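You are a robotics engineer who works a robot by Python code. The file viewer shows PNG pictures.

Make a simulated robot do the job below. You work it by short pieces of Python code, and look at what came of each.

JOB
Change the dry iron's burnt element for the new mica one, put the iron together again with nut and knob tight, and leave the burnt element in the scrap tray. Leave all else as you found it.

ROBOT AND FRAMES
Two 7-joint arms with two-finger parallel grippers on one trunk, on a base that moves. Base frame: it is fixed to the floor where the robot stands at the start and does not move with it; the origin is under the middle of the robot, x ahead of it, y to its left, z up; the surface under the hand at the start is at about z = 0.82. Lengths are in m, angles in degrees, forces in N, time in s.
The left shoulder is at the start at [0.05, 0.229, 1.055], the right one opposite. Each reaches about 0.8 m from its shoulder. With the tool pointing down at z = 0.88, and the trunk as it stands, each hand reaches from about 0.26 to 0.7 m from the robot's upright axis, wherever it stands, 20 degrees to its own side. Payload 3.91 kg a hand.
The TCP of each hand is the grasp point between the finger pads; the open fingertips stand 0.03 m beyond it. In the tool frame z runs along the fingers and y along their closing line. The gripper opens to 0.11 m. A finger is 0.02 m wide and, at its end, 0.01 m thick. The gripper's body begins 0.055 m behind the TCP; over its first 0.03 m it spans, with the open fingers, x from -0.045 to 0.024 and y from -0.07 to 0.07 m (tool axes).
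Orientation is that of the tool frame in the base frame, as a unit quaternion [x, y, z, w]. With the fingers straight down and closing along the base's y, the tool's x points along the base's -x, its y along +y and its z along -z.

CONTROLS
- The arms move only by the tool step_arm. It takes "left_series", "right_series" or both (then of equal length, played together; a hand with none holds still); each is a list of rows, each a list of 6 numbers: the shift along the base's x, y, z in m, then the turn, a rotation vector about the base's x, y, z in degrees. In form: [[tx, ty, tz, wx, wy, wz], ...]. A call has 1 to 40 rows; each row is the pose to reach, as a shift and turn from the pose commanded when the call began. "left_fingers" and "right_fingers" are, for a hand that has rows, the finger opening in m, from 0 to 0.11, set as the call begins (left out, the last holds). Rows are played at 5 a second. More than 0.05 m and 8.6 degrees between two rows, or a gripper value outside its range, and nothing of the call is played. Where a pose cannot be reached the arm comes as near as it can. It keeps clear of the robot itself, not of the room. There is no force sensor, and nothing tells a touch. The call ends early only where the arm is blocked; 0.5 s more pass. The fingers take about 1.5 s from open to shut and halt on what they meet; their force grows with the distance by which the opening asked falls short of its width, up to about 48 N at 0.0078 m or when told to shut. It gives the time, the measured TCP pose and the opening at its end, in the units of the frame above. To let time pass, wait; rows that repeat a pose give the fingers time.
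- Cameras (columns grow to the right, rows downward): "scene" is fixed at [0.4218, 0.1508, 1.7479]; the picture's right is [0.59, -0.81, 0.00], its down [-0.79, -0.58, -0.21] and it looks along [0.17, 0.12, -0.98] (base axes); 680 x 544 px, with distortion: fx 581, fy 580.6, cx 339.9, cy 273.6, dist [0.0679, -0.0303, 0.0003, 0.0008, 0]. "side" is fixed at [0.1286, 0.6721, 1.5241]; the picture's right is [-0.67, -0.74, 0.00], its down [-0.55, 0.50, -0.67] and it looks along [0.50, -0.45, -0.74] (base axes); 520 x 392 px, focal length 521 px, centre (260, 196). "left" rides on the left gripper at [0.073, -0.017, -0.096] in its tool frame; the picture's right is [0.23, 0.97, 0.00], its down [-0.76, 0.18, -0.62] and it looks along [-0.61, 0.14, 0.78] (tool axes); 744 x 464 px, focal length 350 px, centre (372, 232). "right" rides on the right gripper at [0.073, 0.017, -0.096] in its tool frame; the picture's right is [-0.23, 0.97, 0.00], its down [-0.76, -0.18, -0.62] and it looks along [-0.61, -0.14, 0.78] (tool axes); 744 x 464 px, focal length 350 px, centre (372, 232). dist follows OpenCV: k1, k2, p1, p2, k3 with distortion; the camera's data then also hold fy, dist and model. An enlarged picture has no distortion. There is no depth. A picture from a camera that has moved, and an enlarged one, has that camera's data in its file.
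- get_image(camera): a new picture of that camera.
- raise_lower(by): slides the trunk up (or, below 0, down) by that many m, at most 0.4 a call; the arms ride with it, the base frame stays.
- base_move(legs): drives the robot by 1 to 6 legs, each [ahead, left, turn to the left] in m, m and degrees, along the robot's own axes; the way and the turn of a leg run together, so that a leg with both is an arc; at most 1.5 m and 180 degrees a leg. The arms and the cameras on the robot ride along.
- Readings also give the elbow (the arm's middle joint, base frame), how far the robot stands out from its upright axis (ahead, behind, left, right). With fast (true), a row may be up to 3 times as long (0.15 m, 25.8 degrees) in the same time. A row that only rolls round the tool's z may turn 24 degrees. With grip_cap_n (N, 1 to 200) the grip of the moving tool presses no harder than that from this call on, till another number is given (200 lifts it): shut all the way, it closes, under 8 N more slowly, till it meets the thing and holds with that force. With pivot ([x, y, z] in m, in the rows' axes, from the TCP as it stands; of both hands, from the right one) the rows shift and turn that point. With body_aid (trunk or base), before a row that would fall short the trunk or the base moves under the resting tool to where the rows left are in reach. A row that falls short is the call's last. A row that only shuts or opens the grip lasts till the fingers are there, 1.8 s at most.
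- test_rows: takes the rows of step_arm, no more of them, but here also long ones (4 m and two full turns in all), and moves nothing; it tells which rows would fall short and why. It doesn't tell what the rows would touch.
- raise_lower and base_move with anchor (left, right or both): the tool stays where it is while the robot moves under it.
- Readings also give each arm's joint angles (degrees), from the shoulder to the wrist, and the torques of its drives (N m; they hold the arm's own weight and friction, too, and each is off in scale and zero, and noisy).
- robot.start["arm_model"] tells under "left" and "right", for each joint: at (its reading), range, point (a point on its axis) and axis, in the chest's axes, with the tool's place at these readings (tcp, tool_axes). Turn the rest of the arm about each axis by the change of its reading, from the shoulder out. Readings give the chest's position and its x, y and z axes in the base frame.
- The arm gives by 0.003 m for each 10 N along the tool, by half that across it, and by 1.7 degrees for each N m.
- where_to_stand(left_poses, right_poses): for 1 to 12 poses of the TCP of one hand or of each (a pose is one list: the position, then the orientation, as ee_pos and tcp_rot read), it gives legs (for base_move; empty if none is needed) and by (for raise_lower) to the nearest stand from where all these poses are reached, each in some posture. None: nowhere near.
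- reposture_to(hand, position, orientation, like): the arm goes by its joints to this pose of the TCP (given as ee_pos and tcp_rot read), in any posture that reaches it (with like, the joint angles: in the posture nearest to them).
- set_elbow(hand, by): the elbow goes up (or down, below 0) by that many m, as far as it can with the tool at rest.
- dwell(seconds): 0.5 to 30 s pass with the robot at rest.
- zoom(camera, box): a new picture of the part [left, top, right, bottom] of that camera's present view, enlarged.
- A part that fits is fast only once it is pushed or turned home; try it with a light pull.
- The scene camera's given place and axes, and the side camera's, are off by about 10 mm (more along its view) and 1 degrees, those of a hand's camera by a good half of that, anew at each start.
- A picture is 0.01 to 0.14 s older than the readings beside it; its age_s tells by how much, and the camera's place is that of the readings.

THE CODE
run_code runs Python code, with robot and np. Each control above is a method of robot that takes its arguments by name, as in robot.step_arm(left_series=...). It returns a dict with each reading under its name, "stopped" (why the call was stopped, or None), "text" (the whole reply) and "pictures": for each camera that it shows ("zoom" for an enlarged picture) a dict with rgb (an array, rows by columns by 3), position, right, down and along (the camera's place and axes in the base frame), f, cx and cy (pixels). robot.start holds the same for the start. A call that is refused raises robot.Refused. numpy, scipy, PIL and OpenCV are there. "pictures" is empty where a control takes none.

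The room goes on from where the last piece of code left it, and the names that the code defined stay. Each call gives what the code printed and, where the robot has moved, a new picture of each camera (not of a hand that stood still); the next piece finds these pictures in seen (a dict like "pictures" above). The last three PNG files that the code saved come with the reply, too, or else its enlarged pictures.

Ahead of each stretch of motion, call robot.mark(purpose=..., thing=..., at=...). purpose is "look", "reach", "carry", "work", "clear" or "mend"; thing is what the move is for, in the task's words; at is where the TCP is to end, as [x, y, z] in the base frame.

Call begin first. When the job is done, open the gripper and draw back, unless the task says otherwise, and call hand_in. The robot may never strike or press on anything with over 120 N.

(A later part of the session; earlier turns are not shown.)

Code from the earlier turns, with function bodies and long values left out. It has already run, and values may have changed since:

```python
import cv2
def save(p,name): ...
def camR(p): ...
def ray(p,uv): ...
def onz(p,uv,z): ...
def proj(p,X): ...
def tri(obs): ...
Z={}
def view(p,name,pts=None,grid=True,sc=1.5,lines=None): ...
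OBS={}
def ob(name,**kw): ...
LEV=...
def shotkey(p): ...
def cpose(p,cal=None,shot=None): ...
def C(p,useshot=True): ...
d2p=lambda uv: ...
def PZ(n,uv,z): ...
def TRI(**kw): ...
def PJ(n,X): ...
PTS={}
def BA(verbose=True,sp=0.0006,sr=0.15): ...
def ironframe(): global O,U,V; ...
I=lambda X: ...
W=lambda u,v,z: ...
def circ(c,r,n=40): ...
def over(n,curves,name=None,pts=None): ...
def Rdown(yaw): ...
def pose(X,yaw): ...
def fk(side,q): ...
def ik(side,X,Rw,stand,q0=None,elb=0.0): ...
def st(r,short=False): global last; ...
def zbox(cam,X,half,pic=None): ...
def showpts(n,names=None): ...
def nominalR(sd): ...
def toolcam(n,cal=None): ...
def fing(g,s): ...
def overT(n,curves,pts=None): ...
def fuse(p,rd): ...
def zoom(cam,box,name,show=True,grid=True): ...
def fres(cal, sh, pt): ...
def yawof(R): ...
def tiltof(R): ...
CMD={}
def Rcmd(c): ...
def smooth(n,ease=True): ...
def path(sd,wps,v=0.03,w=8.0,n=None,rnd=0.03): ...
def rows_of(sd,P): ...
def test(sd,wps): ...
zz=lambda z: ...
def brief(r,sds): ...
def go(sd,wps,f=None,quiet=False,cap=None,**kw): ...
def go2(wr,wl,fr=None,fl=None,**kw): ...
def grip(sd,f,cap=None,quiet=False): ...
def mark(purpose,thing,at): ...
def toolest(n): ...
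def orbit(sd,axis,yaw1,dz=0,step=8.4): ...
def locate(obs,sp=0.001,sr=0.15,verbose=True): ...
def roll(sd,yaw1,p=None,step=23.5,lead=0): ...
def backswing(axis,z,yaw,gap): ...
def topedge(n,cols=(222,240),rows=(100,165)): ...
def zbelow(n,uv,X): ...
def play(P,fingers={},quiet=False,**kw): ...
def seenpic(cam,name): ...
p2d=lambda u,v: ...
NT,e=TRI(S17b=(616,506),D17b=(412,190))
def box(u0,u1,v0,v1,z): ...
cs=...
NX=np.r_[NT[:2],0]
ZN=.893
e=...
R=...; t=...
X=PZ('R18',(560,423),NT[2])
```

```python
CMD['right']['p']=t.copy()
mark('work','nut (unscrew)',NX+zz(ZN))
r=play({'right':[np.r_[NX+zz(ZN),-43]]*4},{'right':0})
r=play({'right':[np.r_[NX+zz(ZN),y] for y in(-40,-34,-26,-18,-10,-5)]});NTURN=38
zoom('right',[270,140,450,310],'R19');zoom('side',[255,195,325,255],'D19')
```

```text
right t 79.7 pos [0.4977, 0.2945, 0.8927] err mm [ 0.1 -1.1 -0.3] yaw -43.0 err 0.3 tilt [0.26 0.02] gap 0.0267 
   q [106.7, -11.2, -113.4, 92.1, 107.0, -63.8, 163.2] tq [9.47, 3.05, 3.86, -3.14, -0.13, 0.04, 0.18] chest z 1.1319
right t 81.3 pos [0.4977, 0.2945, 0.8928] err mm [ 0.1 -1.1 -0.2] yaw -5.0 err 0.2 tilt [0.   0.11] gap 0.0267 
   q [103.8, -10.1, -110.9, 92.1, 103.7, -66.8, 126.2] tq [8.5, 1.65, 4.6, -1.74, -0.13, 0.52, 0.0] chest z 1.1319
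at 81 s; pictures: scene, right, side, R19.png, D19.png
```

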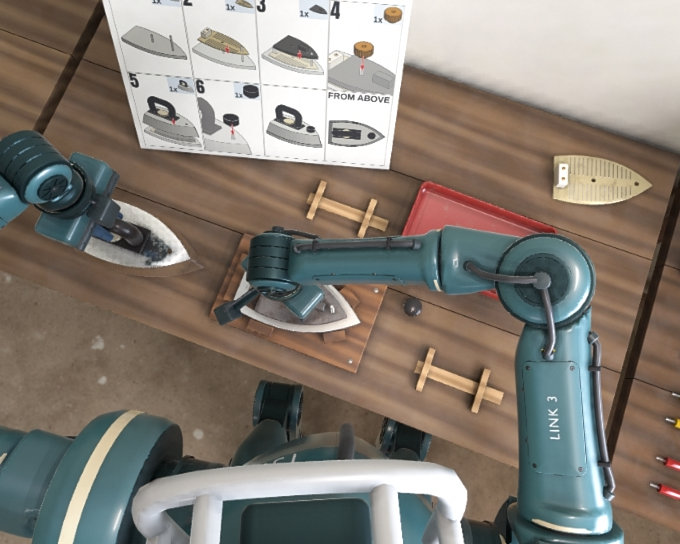

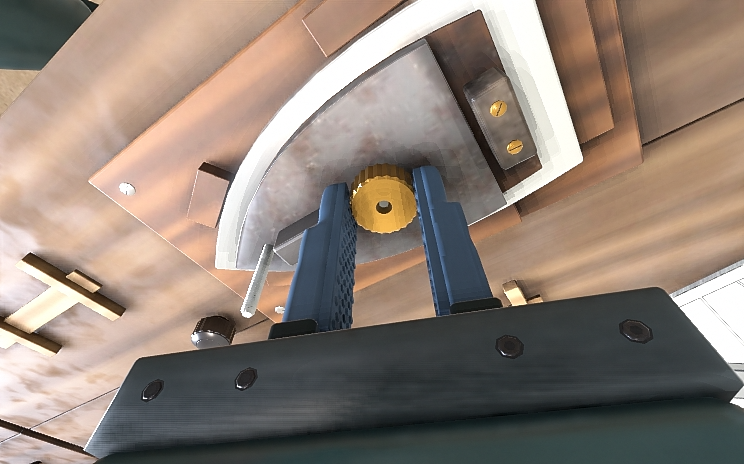

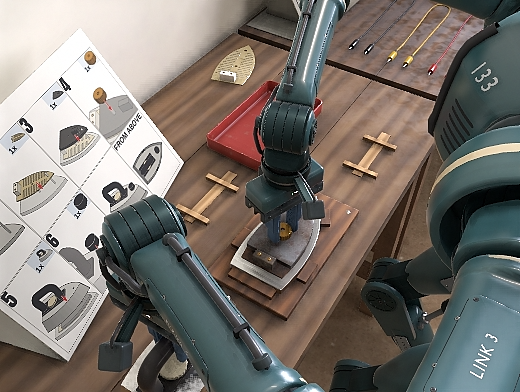

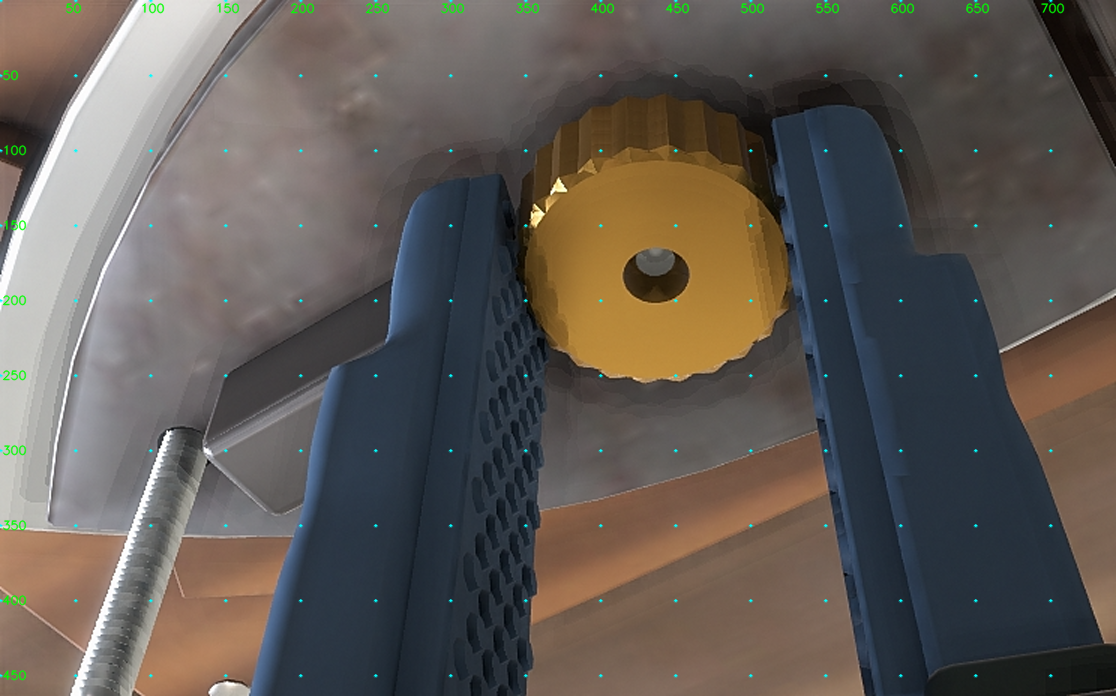

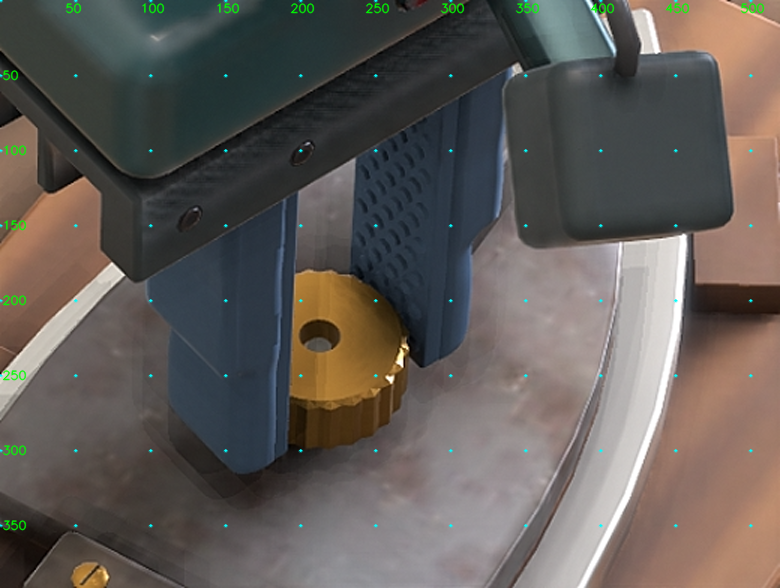

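```python
def nuthole(name='Rn',box=(320,150,450,270),show=False):
    p=zoom('right',box,name,show);im=p['rgb'].astype(float)
    gold=((im[...,0]-im[...,2])>0.45*im[...,0])&(im[...,0]>0.55*np.percentile(im[...,0][(im[...,0]-im[...,2])>0.5*im[...,0]],70))
    gold=cv2.morphologyEx(gold.astype(np.uint8),cv2.MORPH_CLOSE,np.ones((3,3),np.uint8))
    n,lab,stt,cen=cv2.connectedComponentsWithStats(1-gold)
    best=None
    for i in range(1,n):
        x,y,w,h,a=stt[i]
        if 600<a<5000 and .6<w/h<1.7 and x>0 and y>0 and a>.6*w*h: best=i
    if best is None: return None
    c=max(cv2.findContours((lab==best).astype(np.uint8),cv2.RETR_EXTERNAL,cv2.CHAIN_APPROX_NONE)[0],key=len)
    e=cv2.fitEllipse(c);return np.array(e[0])+.5,e[1]
def nutintool(zt,**kw):
    h=nuthole(**kw)
    if h is None: return None
    o,d=ray(toolcam(kw.get('name','Rn')),h[0]);return o+d*(zt-o[2])/d[2]
print(nutintool(ZN-NT[2]))
def ntop(n):
    p=zoom('side',[255,195,325,255],n,False);im=p['rgb'].astype(float);g=((im[...,0]-im[...,2])>0.5*im[...,0])&(im[...,0]>60);g[340:]=0;g[:,:100]=0;g[:,330:]=0
    return p
r=play({'right':roll('right',290,NX+zz(ZN+.0012),step=15)});NTURN+=295
zoom('side',[255,195,325,255],'D20')
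def backswing2(axis,z,yaw,gap,up=.013):
    grip('right',gap,quiet=True)
    c=CMD['right'];y0=c['yaw'];sg=np.sign(yaw-y0);hi=np.r_[axis[:2],z+up];lo=np.r_[axis[:2],z]
    P=[np.r_[(c['p']+hi)/2,y0+3*sg],np.r_[hi,y0+11*sg]];a,b=y0+11*sg,yaw-8*sg;n=int(np.ceil(abs(b-a)/23.5))
    P+=[np.r_[hi,a+(b-a)*s] for s in np.arange(1,n+1)/n]+[np.r_[(hi+lo)/2,yaw-2*sg],np.r_[lo,yaw]]
    return play({'right':P})
r=backswing2(NX,ZN+.001,-43,.038)
print(nutintool(r['right_ee_pos'][2]-NT[2]-.001,show=True))
```

```text
[ 0.0001 -0.      0.0206]
right t 85.8 pos [0.4972, 0.2951, 0.8932] err mm [-0.4 -0.5 -1. ] yaw 290.0 err -0.0 tilt [0.16 0.03] gap 0.0267 
   q [93.5, -7.2, -102.1, 92.1, 92.9, -77.5, -167.0] tq [9.07, 0.8, 4.77, -0.29, -0.1, 0.04, 0.03] chest z 1.135
right t 90.5 pos [0.4962, 0.2946, 0.8936] err mm [-1.4 -1.  -0.4] yaw -43.0 err 0.1 tilt [ 0.36 -0.02] gap 0.0378 
   q [110.8, -13.3, -116.8, 92.2, 111.8, -59.7, 162.1] tq [9.01, 3.5, 3.28, -3.41, -0.23, 0.19, 0.07] chest z 1.1325
[-0.0003  0.001   0.0202]
at 91 s; pictures: scene, right, side, D20.png, Rn.png
```

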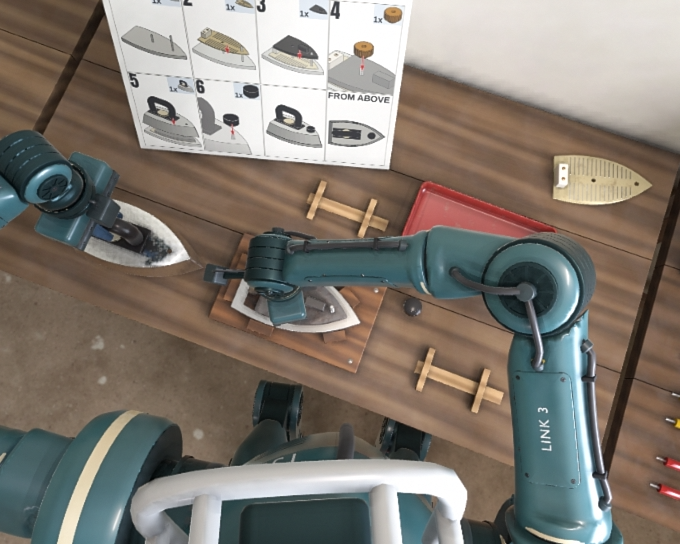

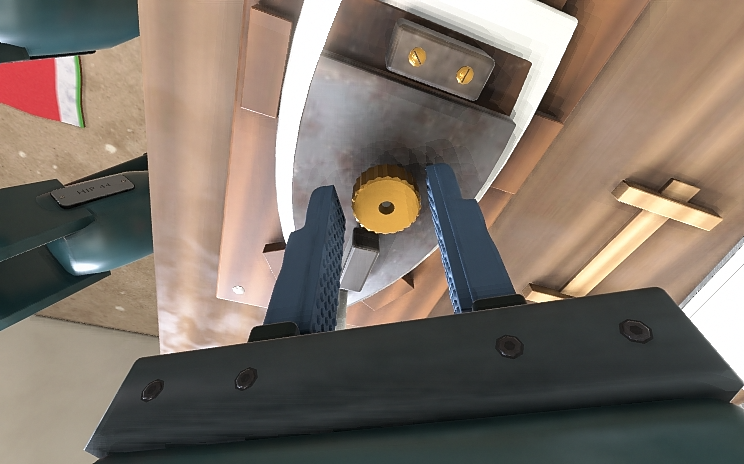

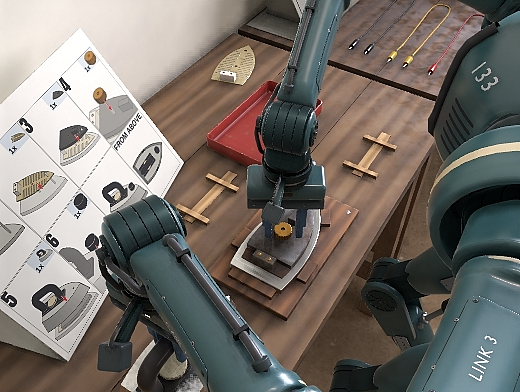

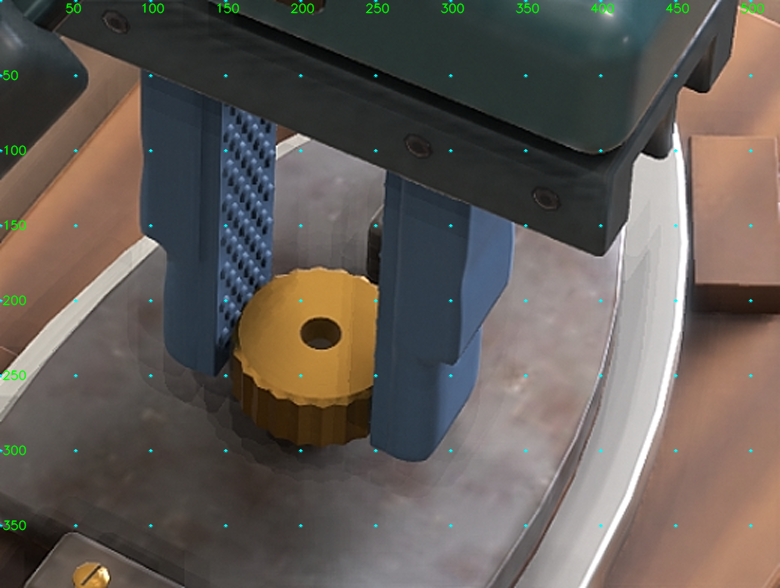

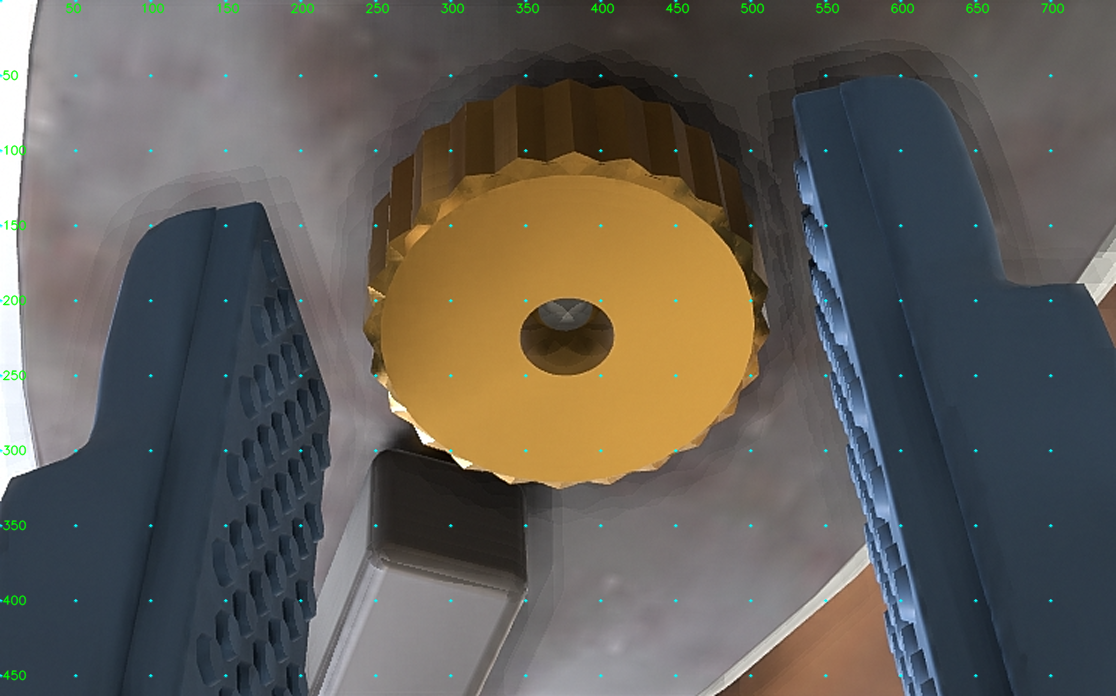

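```python
def holein(p,amin=150,amax=5000):
    im=p['rgb'].astype(float)
    gold=((im[...,0]-im[...,2])>0.45*im[...,0])&(im[...,0]>0.6*np.percentile(im[...,0][(im[...,0]-im[...,2])>0.6*im[...,0]],70))
    gold=cv2.morphologyEx(gold.astype(np.uint8),cv2.MORPH_CLOSE,np.ones((3,3),np.uint8))
    n,lab,stt,cen=cv2.connectedComponentsWithStats(1-gold);out=[]
    for i in range(1,n):
        x,y,w,h,a=stt[i]
        if amin<a<amax and .6<w/h<1.7 and x>0 and y>0 and a>.65*w*h: out.append(cen[i]+.5)
    return out
def nutz(n='Dn',show=False,new=True):
    p=zoom('side',[255,195,325,255],n,show) if new else Z[n]
    hs=holein(p);q=proj(C(n),NT)
    if not hs: return None
    h=min(hs,key=lambda h:np.linalg.norm(h-q));o,d=ray(C(n),h);s=((NT-o)[:2]@d[:2])/(d[:2]@d[:2]);return round(float((o+s*d)[2]),4)
print(nutz('D19',new=False),nutz('D20',new=False),nutz())
zn=ZN+.001
for i in range(5):
    a=nutz()
    r=grip('right',0,quiet=True)
    r=play({'right':roll('right',290,NX+zz(zn+.003),step=18)});NTURN+=333
    b=nutz(show=True);print(NTURN,a,b)
    if a is None or b is None or b-a>.0017: break
    zn+=.001
    r=backswing2(NX,zn,-43,.038,up=.012-.001*i)
    k=nutintool(r['right_ee_pos'][2]-b);print('nut in tool',k)
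    if k is None or abs(k[0])>.0013: break
```

```text
0.8725 0.8731 0.8731
right t 95.8 pos [0.4972, 0.2966, 0.8941] err mm [-0.4  1.  -2.9] yaw 290.0 err 0.1 tilt [0.23 0.12] gap 0.0268 
   q [94.3, -7.2, -102.1, 92.4, 93.7, -77.1, -167.0] tq [10.57, 0.51, 6.42, -0.52, 0.11, 0.03, 0.01] chest z 1.1304
666 0.8731 0.8737
right t 100.3 pos [0.497, 0.2942, 0.8937] err mm [-0.6 -1.4 -1.3] yaw -43.0 err -0.1 tilt [ 0.17 -0.19] gap 0.0376 
   q [112.9, -14.5, -119.1, 92.2, 114.9, -57.0, 160.8] tq [9.77, 3.63, 3.27, -2.9, -0.19, 0.09, 0.11] chest z 1.1341
nut in tool [-0.0003  0.0004  0.02  ]
right t 105.8 pos [0.497, 0.2942, 0.895] err mm [-0.6 -1.4 -3. ] yaw 290.0 err 0.0 tilt [ 0.22 -0.29] gap 0.0265 
   q [94.1, -7.5, -102.3, 91.9, 93.7, -77.4, -167.1] tq [11.2, 0.71, 7.15, -2.09, -0.42, 0.46, 0.03] chest z 1.1328
999 0.8737 0.8748
right t 110.6 pos [0.4975, 0.2931, 0.8963] err mm [-0.1 -2.5  0.3] yaw -43.0 err 0.1 tilt [0.26 0.02] gap 0.0378 
   q [115.6, -15.2, -120.4, 92.5, 118.3, -55.1, 159.2] tq [8.71, 3.86, 2.88, -3.78, -0.21, 0.14, 0.16] chest z 1.131
nut in tool [0.0004 0.0005 0.0215]
right t 115.8 pos [0.4967, 0.2943, 0.8959] err mm [-0.9 -1.3 -3.1] yaw 290.0 err 0.2 tilt [ 0.12 -0.23] gap 0.0267 
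   q [95.0, -7.5, -102.8, 92.2, 94.5, -76.7, -167.2] tq [11.16, 0.76, 7.06, -1.34, -0.46, 0.72, 0.06] chest z 1.1325
1332 0.8748 0.8757
right t 120.5 pos [0.4973, 0.2952, 0.8951] err mm [-0.3 -0.4 -1.9] yaw -43.0 err 0.2 tilt [ 0.11 -0.04] gap 0.0381 
   q [117.0, -16.3, -121.9, 92.2, 120.9, -53.5, 157.8] tq [8.69, 4.34, 2.79, -4.14, -0.21, 0.0, 0.05] chest z 1.1321
nut in tool [0.0006 0.0002 0.0194]
right t 125.5 pos [0.4965, 0.2948, 0.8982] err mm [-1.1 -0.8 -1.8] yaw 290.0 err 0.4 tilt [ 0.44 -0.17] gap 0.026 
   q [95.5, -7.6, -102.2, 92.3, 94.7, -77.3, -167.1] tq [9.32, 0.15, 5.92, -0.49, -0.05, 0.55, 0.05] chest z 1.1299
1665 0.8757 0.8781
at 125 s; pictures: scene, right, side, Dn.png
```

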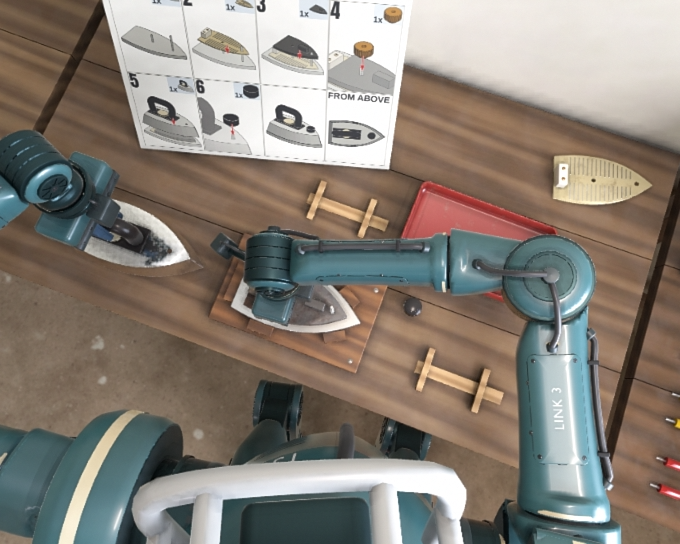

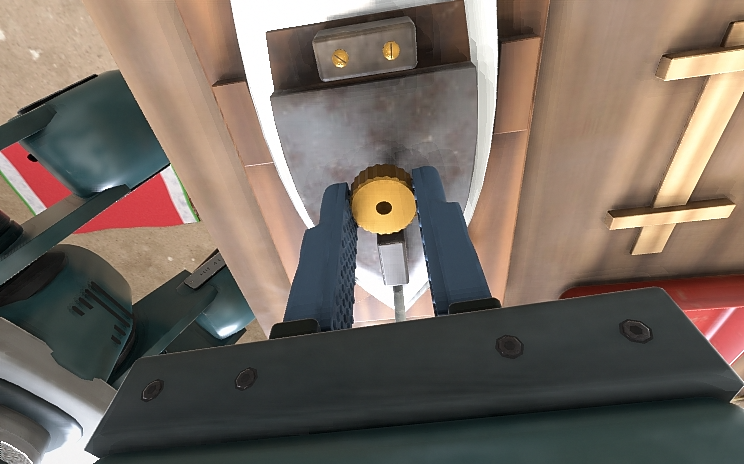

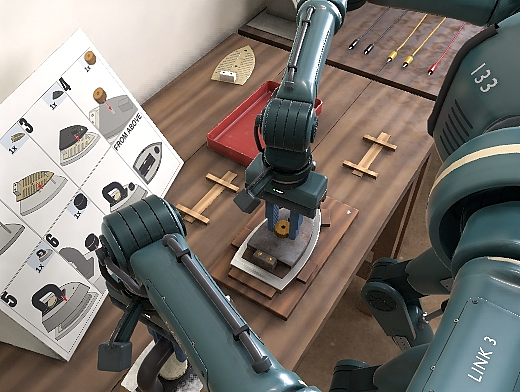

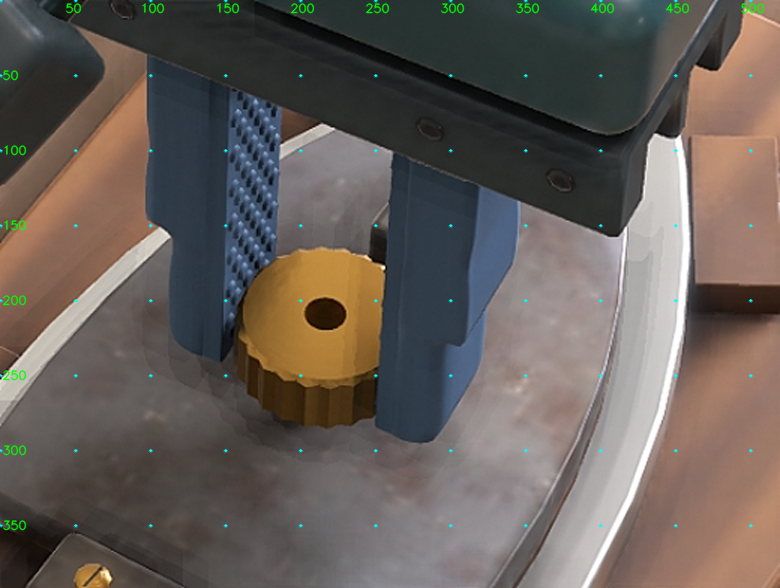

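```python
h=nuthole();o,d=ray(toolcam('Rn'),h[0]);print('nut top in tool (x=0.0005)',o+d*(0.0005-o[0])/d[0])
NP=W(.252,-.02,0)
test('right',[(NX+zz(.955),285),(NP+zz(.95),262),(NP+zz(.856),258)])
mark('carry','nut',NP+zz(.856))
r=go('right',[(NX+zz(.915),290)],v=.007)
zoom('side',[255,195,325,255],'D21')
r=go('right',[(NX+zz(.955),286),(NP+zz(.955),264),(NP+zz(.863),258)],v=.028,rnd=.025)
r=go('right',[(NP+zz(.8555),258)],v=.004)
```

```text
nut top in tool (x=0.0005) [0.0005 0.     0.0193]
every row is in reach
right t 126.6 pos [0.4951, 0.2958, 0.9148] err mm [-2.5  0.2 -0.2] yaw 290.0 err 0.2 tilt [0.16 0.03] gap 0.026 
   q [96.7, -7.2, -100.4, 92.7, 96.0, -78.7, -167.0] tq [10.26, 0.45, 4.57, -1.66, -0.17, 0.06, 0.08] chest z 1.1299
right t 129.5 pos [0.5263, 0.1151, 0.8625] err mm [ 0.3 -0.4 -0.5] yaw 258.0 err 0.2 tilt [ 0.14 -0.18] gap 0.026 
   q [94.2, 22.9, -111.5, 128.3, 80.5, -72.3, -127.6] tq [8.34, 0.09, 3.05, 1.3, -0.18, 0.12, 0.17] chest z 1.1345
right t 130.3 pos [0.5239, 0.1135, 0.8559] err mm [-2.1 -2.   0.4] yaw 258.0 err 0.3 tilt [ 0.14 -0.18] gap 0.026 
   q [93.4, 22.7, -112.3, 128.2, 79.1, -71.9, -127.2] tq [7.46, -1.28, 2.38, 0.94, -0.25, 0.33, 0.18] chest z 1.1346
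at 130 s; pictures: scene, right, side, D21.png
```

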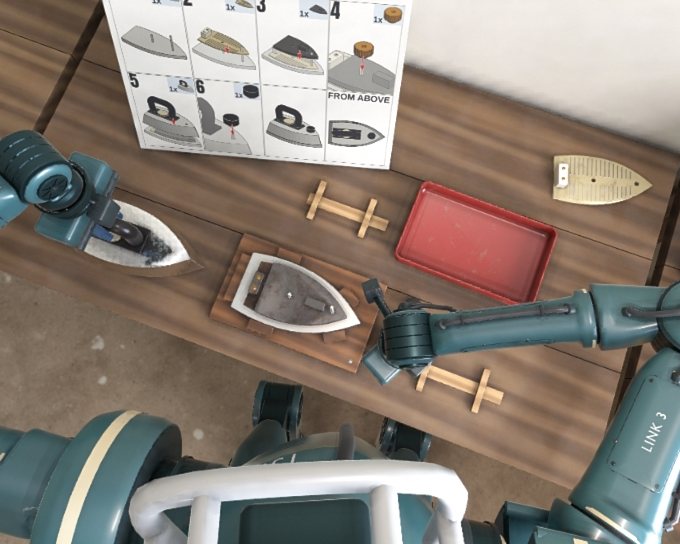

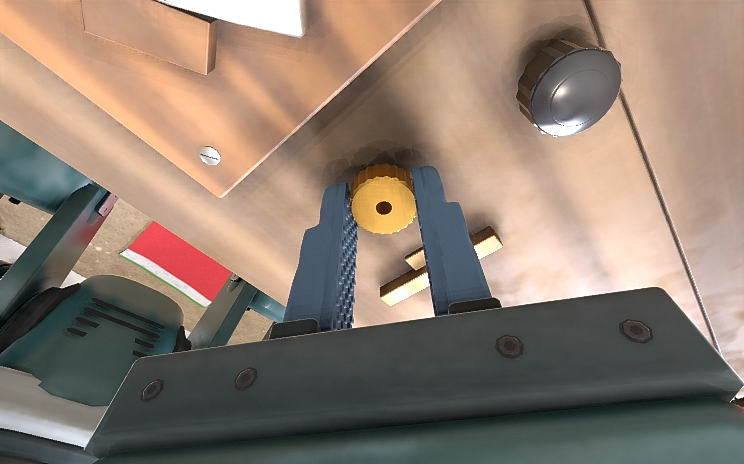

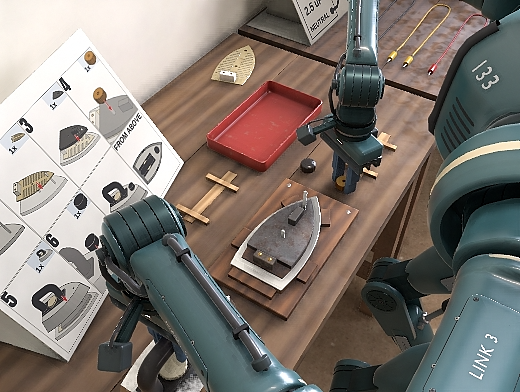

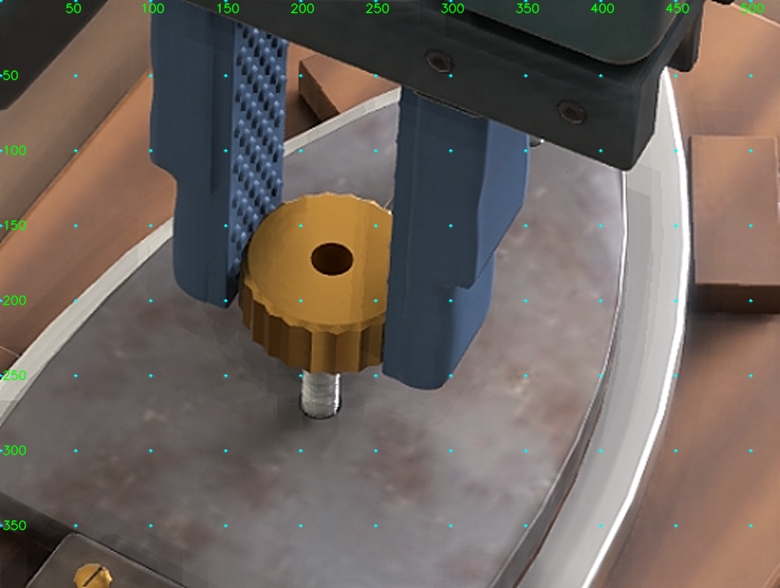

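```python
mark('clear','nut',NP+zz(.94))
r=grip('right',.04,quiet=True)
zoom('scene',[222,235,372,345],'S22');zoom('side',[225,175,345,295],'D22')
zoom('scene',[275,275,355,335],'S22b')
```

```text
at 131 s; pictures: scene, right, side, S22.png, D22.png, S22b.png
```

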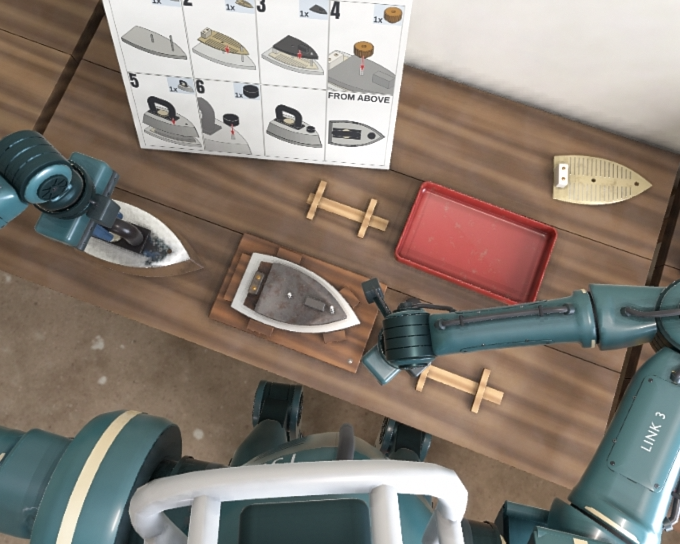

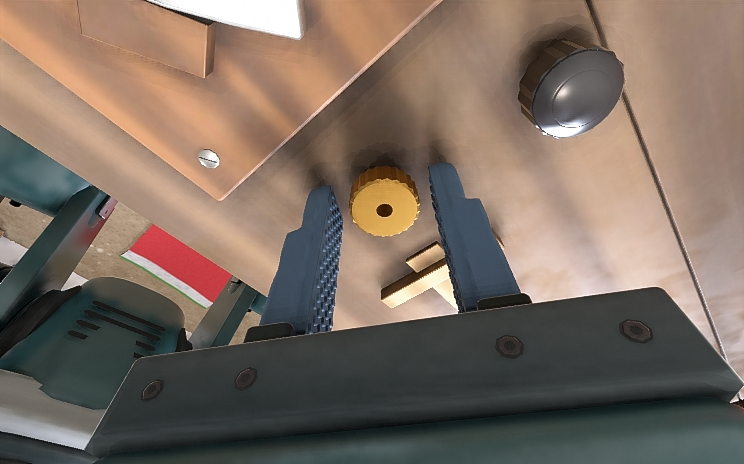

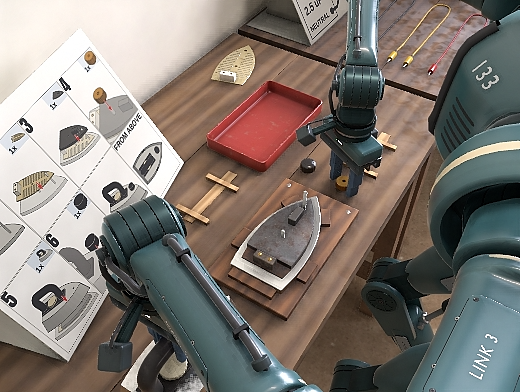

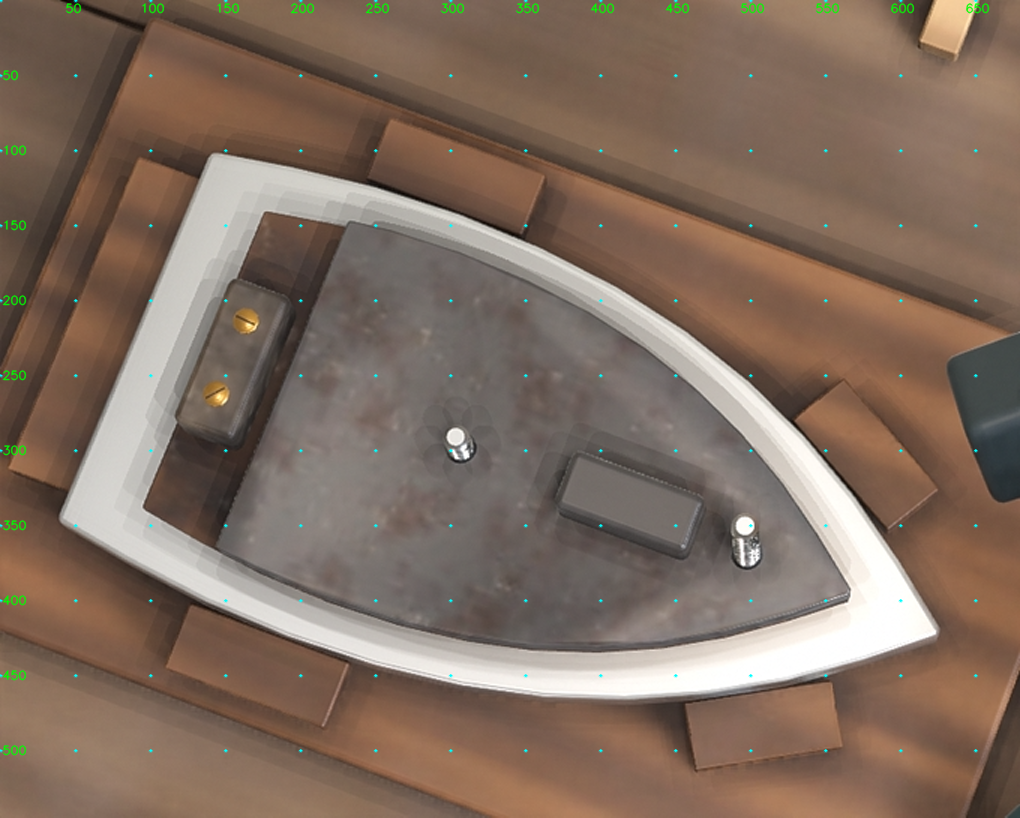

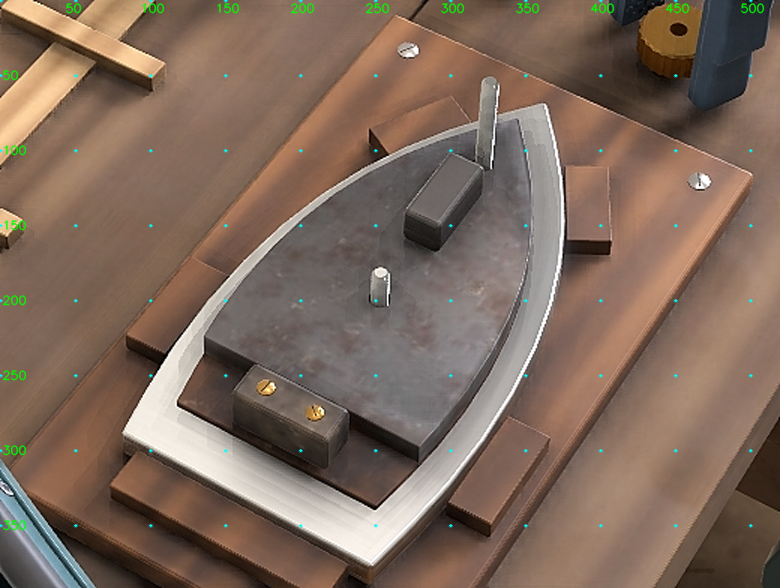

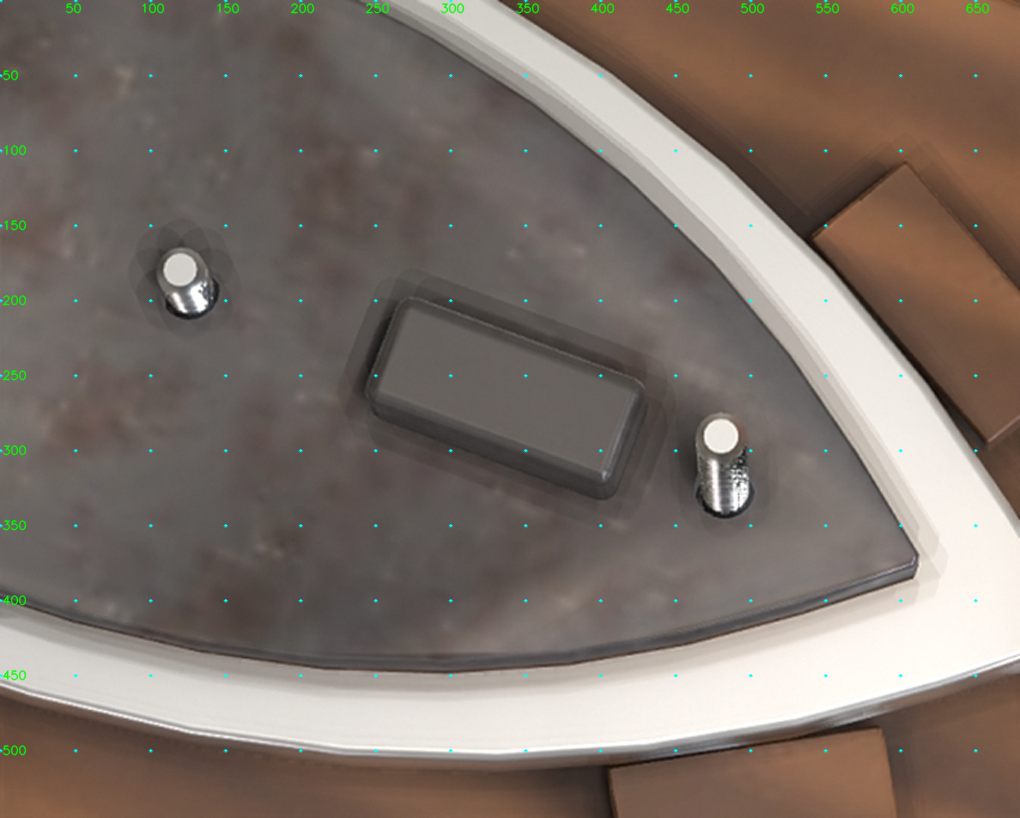

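```python
ST1,e1=TRI(S22b=(180,269),D22=(380,272));ST2,e2=TRI(S22b=(721,436),D22=(491,80));print(ST1,I(ST1),e1,ST2,I(ST2),e2)
ax=ST2-ST1;YP=np.degrees(np.arctan2(ax[1],ax[0]));print(YP)
print('lug',I(PZ('S22b',(508,388),.8705)),'holes',I(PZ('S22b',(189,292),.8555)),I(PZ('S22b',(725,489),.8555)))
LG=W(.107,-.0003,0);ZL=.8872;YL=YP+180
RA=W(.113,.17,0)
test('right',[(NP+zz(.945),240),(LG+zz(.945),YL),(LG+zz(ZL),YL),(LG+zz(.96),YL),(RA+zz(.96),YL),(RA+zz(.868),YL)])
mark('reach','pressure plate (by its lug)',LG+zz(ZL))
P=list(path('right',[(NP+zz(.90),245),(NP+zz(.945),215),(LG+zz(.945),122),(LG+zz(.91),YL),(LG+zz(ZL),YL)],v=.022,w=8.3,rnd=.015));print(len(P),np.abs(np.diff(np.array(P)[:,3])).max())
r=play({'right':P},{'right':.032})
zoom('right',[200,20,560,320],'R23');showpts('R23')
```

```text
[0.497  0.2956 0.8695] [ 0.0707 -0.0002  0.8695] [array([ 0. , -0.7]), array([0.2, 0.1])] [0.5155 0.2278 0.8978] [ 0.1409 -0.0004  0.8978] [array([-0. ,  0.3]), array([-0.1, -0. ])]
-74.70251964553853
lug [ 0.1131 -0.0001  0.8705] holes [ 0.0708 -0.0008  0.8555] [ 0.1409 -0.0004  0.8555]
every row is in reach
24 8.478735134578045
right t 136.1 pos [0.5049, 0.2616, 0.8864] err mm [-1.6  1.1 -0.8] yaw 105.3 err 0.2 tilt [-0.3 -0.2] gap 0.0322 
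   q [99.6, -2.9, -108.3, 99.9, 96.9, -70.0, 18.9] tq [9.78, 0.87, 3.9, -1.38, -0.18, 0.12, 0.17] chest z 1.1316
R23 {'nb1': (885, 584), 'nb2': (894, 464), 'nb3': (825, 475), 'nb4': (825, 593), 'hp2': (681, 510), 'hp3': (448, 549), 'A1nl': (135, 618), 'A1nr': (117, 595), 'cTT': (437, 32), 'tN1': (789, 93), 'tN4': (714, 157), 'tF1': (250, 221), 'tF2': (267, 17), 'knobtop': (504, 381), 'fb1': (370, 665), 'fb2': (317, 560)}
at 136 s; pictures: scene, right, side, R23.png
```

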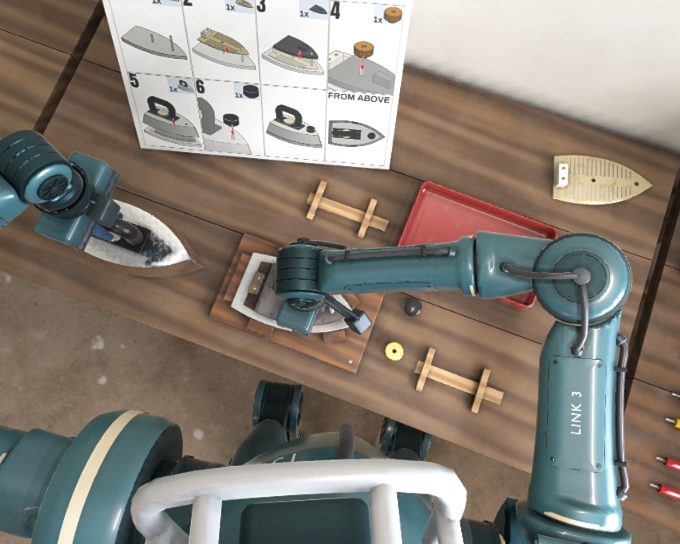

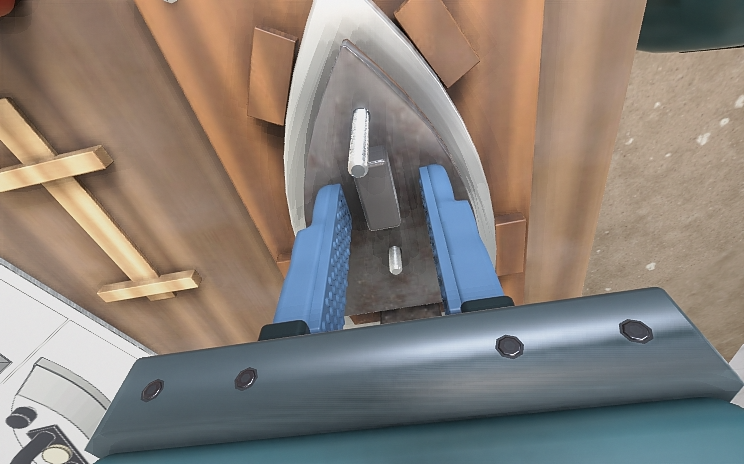

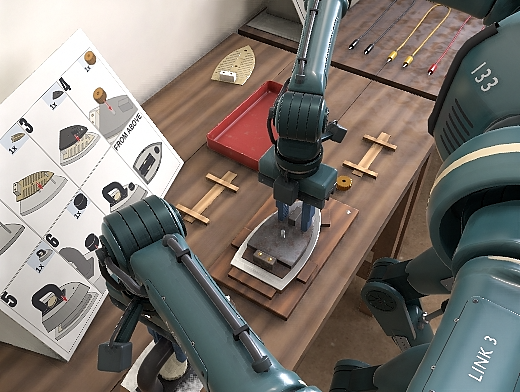

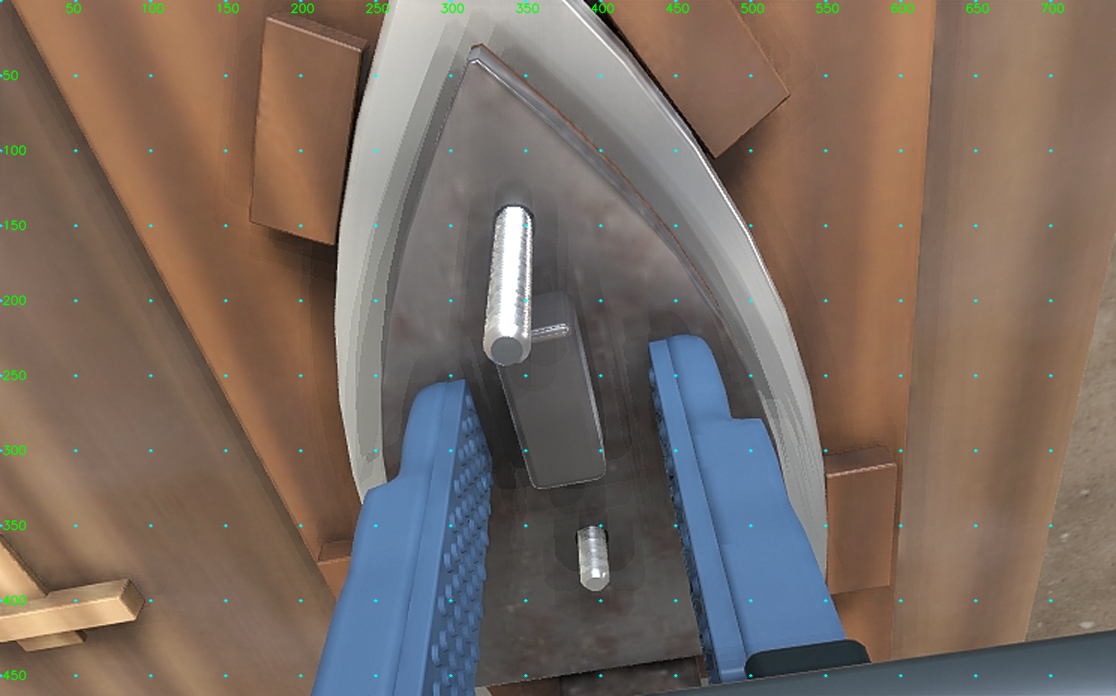

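```python
t,R=locate({'R23':{'nb1':(890,585),'nb2':(896,463),'nb3':(826,476),'tN1':(790,95),'tN4':(716,158),'tF1':(249,221),'tF2':(267,16),'fb2':(317,561),'A1nl':(135,617),'A1nr':(118,594)}})
print(I(t),'stud2',I(PZ('R23',(507,349),ST2[2])),'stud1',I(PZ('R23',(595,580),ST1[2])))
```

```text
tool [0.5049 0.2614 0.8863] yaw 105.51 [-0.1756 -0.0894] res [-2.   0.2 -0.3  1.1  0.2 -0.1  0.4 -1.4 -0.2 -0.7  0.9  0.   0.1  0.2  0.4 -0.2  0.5  0.6 -0.2  0.9] vs cmd [-1.6  0.9 -0.9]
[ 0.1057 -0.0016  0.8863] stud2 [ 0.1414 -0.0005  0.8978] stud1 [ 0.0723 -0.0006  0.8695]
at 136 s; pictures: none, as the robot has not moved
```

```python
CMD['right']['p']=t.copy();CMD['right']['yaw']=yawof(R)
r=play({'right':[np.r_[LG+zz(ZL),YL]]*5},{'right':0})
zoom('right',[200,20,560,320],'R24',False);zoom('side',[235,185,335,285],'D24',False)
mark('carry','pressure plate',RA+zz(.868))
r=go('right',[(LG+zz(ZL+.02),YL)],v=.005)
zoom('right',[200,20,560,320],'R25');zoom('side',[235,185,335,285],'D25');view(Z['D24'],'D24')
```

```text
right t 137.1 pos [0.5073, 0.26, 0.8867] err mm [ 0.8 -0.5 -0.5] yaw 105.3 err -0.3 tilt [-0.16 -0.02] gap 0.0133 
   q [99.6, -2.5, -108.4, 100.2, 96.8, -69.9, 19.3] tq [9.47, 0.91, 4.48, -0.94, -0.09, 0.14, 0.1] chest z 1.1316
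right t 138.6 pos [0.5066, 0.2608, 0.9078] err mm [0.1 0.3 0.6] yaw 105.3 err -0.2 tilt [-0.28 -0.36] gap 0.0133 
   q [101.6, -2.1, -106.5, 100.6, 99.2, -71.6, 18.8] tq [11.46, 1.87, 5.71, -2.54, -0.06, 0.09, 0.02] chest z 1.1333
at 139 s; pictures: scene, right, side, R25.png, D25.png, D24.png
```

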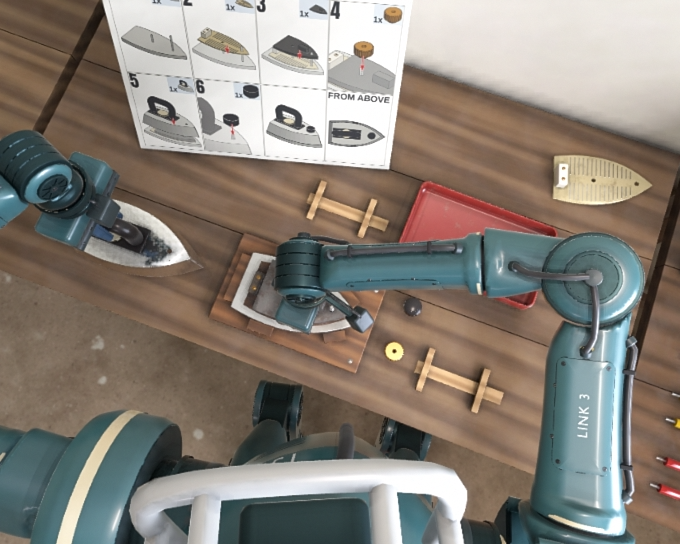

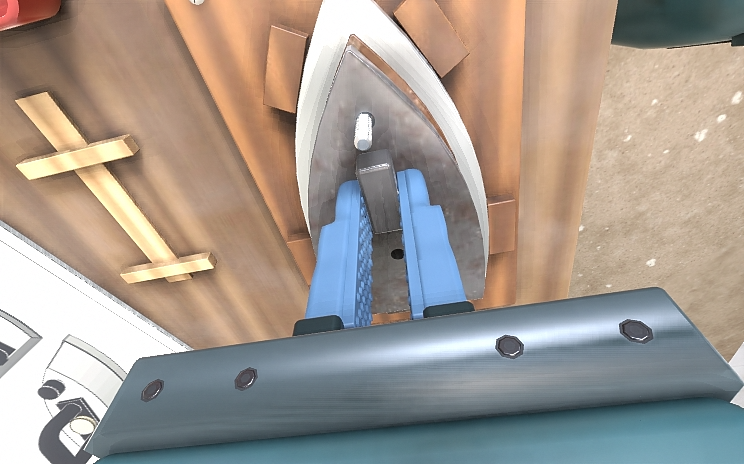

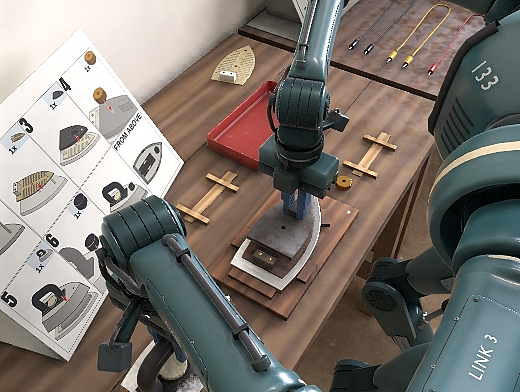

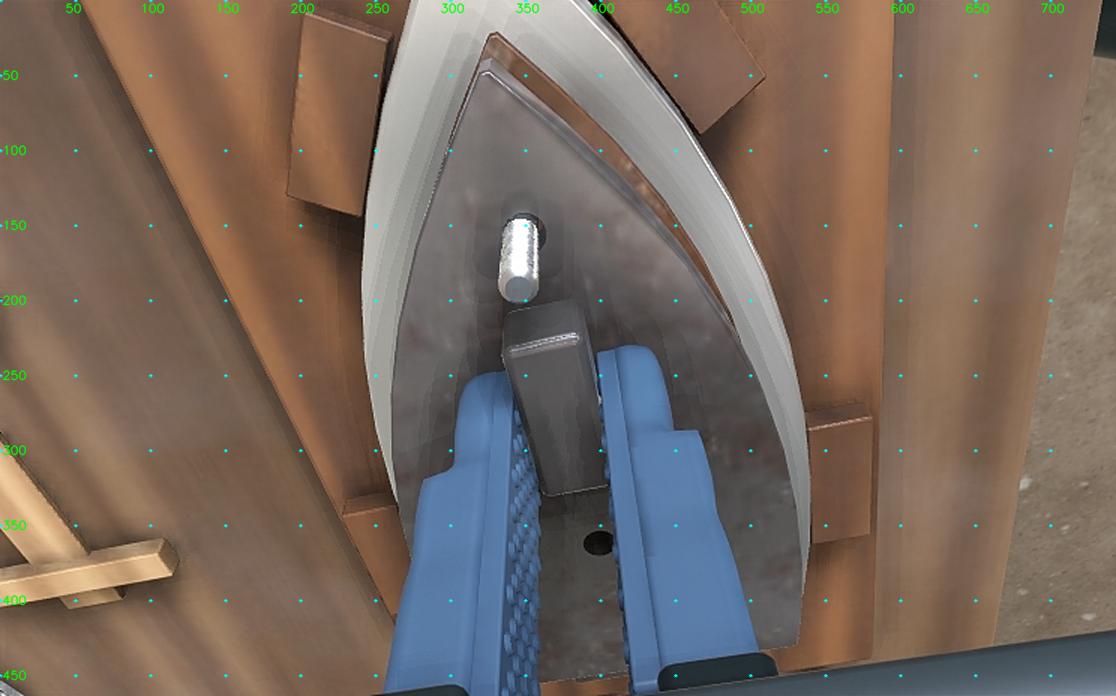

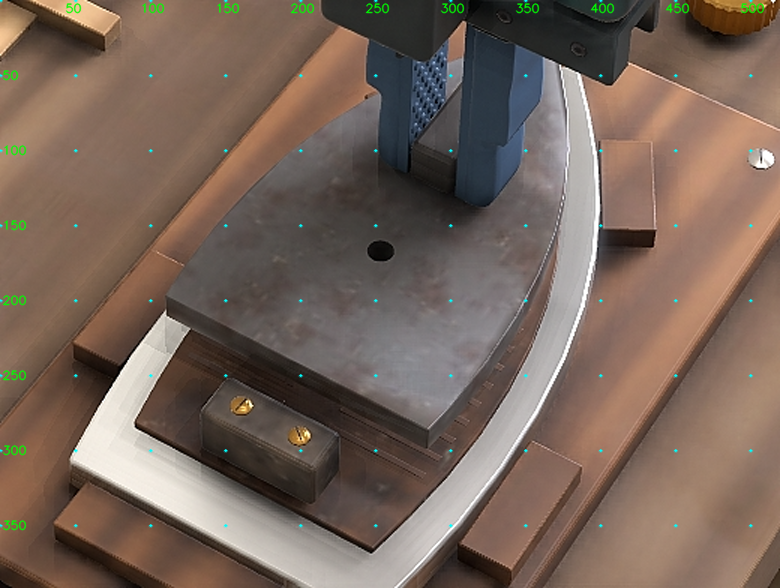

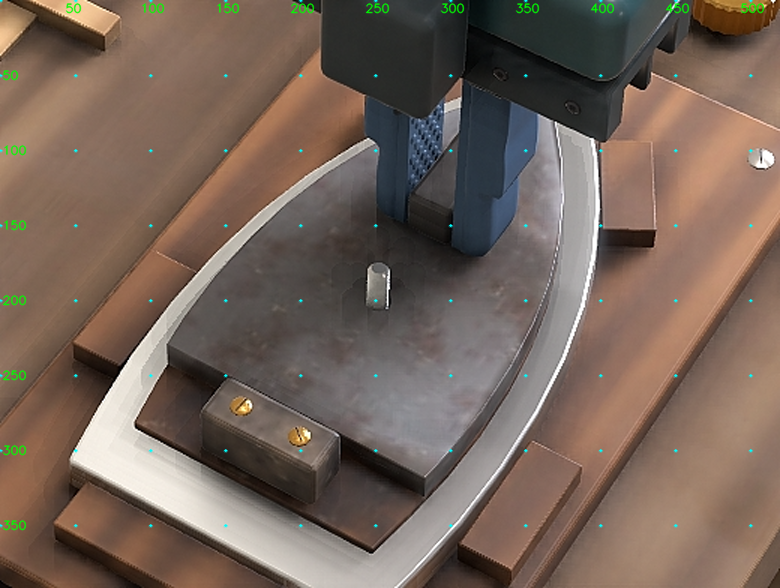

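```python
print('manual edge',I(PZ('R2a',(633,695),.82)),I(PZ('R2a',(893,622),.82)),I(PZ('R2a',(1115,563),.82)))
print('rest A',I(PTS['A1fl']),I(PTS['A1nr']),I(PTS['A2fl']),I(PTS['A2nr']))
RA=W(.116,.167,0)
mark('carry','pressure plate',RA+zz(.868))
r=go('right',[(LG+zz(.948),YL)],v=.008)
zoom('right',[200,20,560,320],'R26');zoom('side',[235,165,335,285],'D26')
```

```text
manual edge [0.052  0.2406 0.82  ] [-0.0326  0.2168  0.82  ] [-0.0995  0.1993  0.82  ]
rest A [0.0439 0.2048 0.8268] [0.0535 0.1354 0.8267] [0.1341 0.2048 0.8267] [0.1434 0.1353 0.8267]
right t 140.3 pos [0.5072, 0.2598, 0.9482] err mm [ 0.7 -0.7  0.2] yaw 105.3 err -0.3 tilt [-0.09  0.07] gap 0.0133 
   q [105.0, -0.5, -102.0, 101.3, 102.7, -75.4, 18.1] tq [11.51, 2.12, 5.89, -2.82, -0.18, 0.13, 0.14] chest z 1.1333
at 140 s; pictures: scene, right, side, R26.png, D26.png
```

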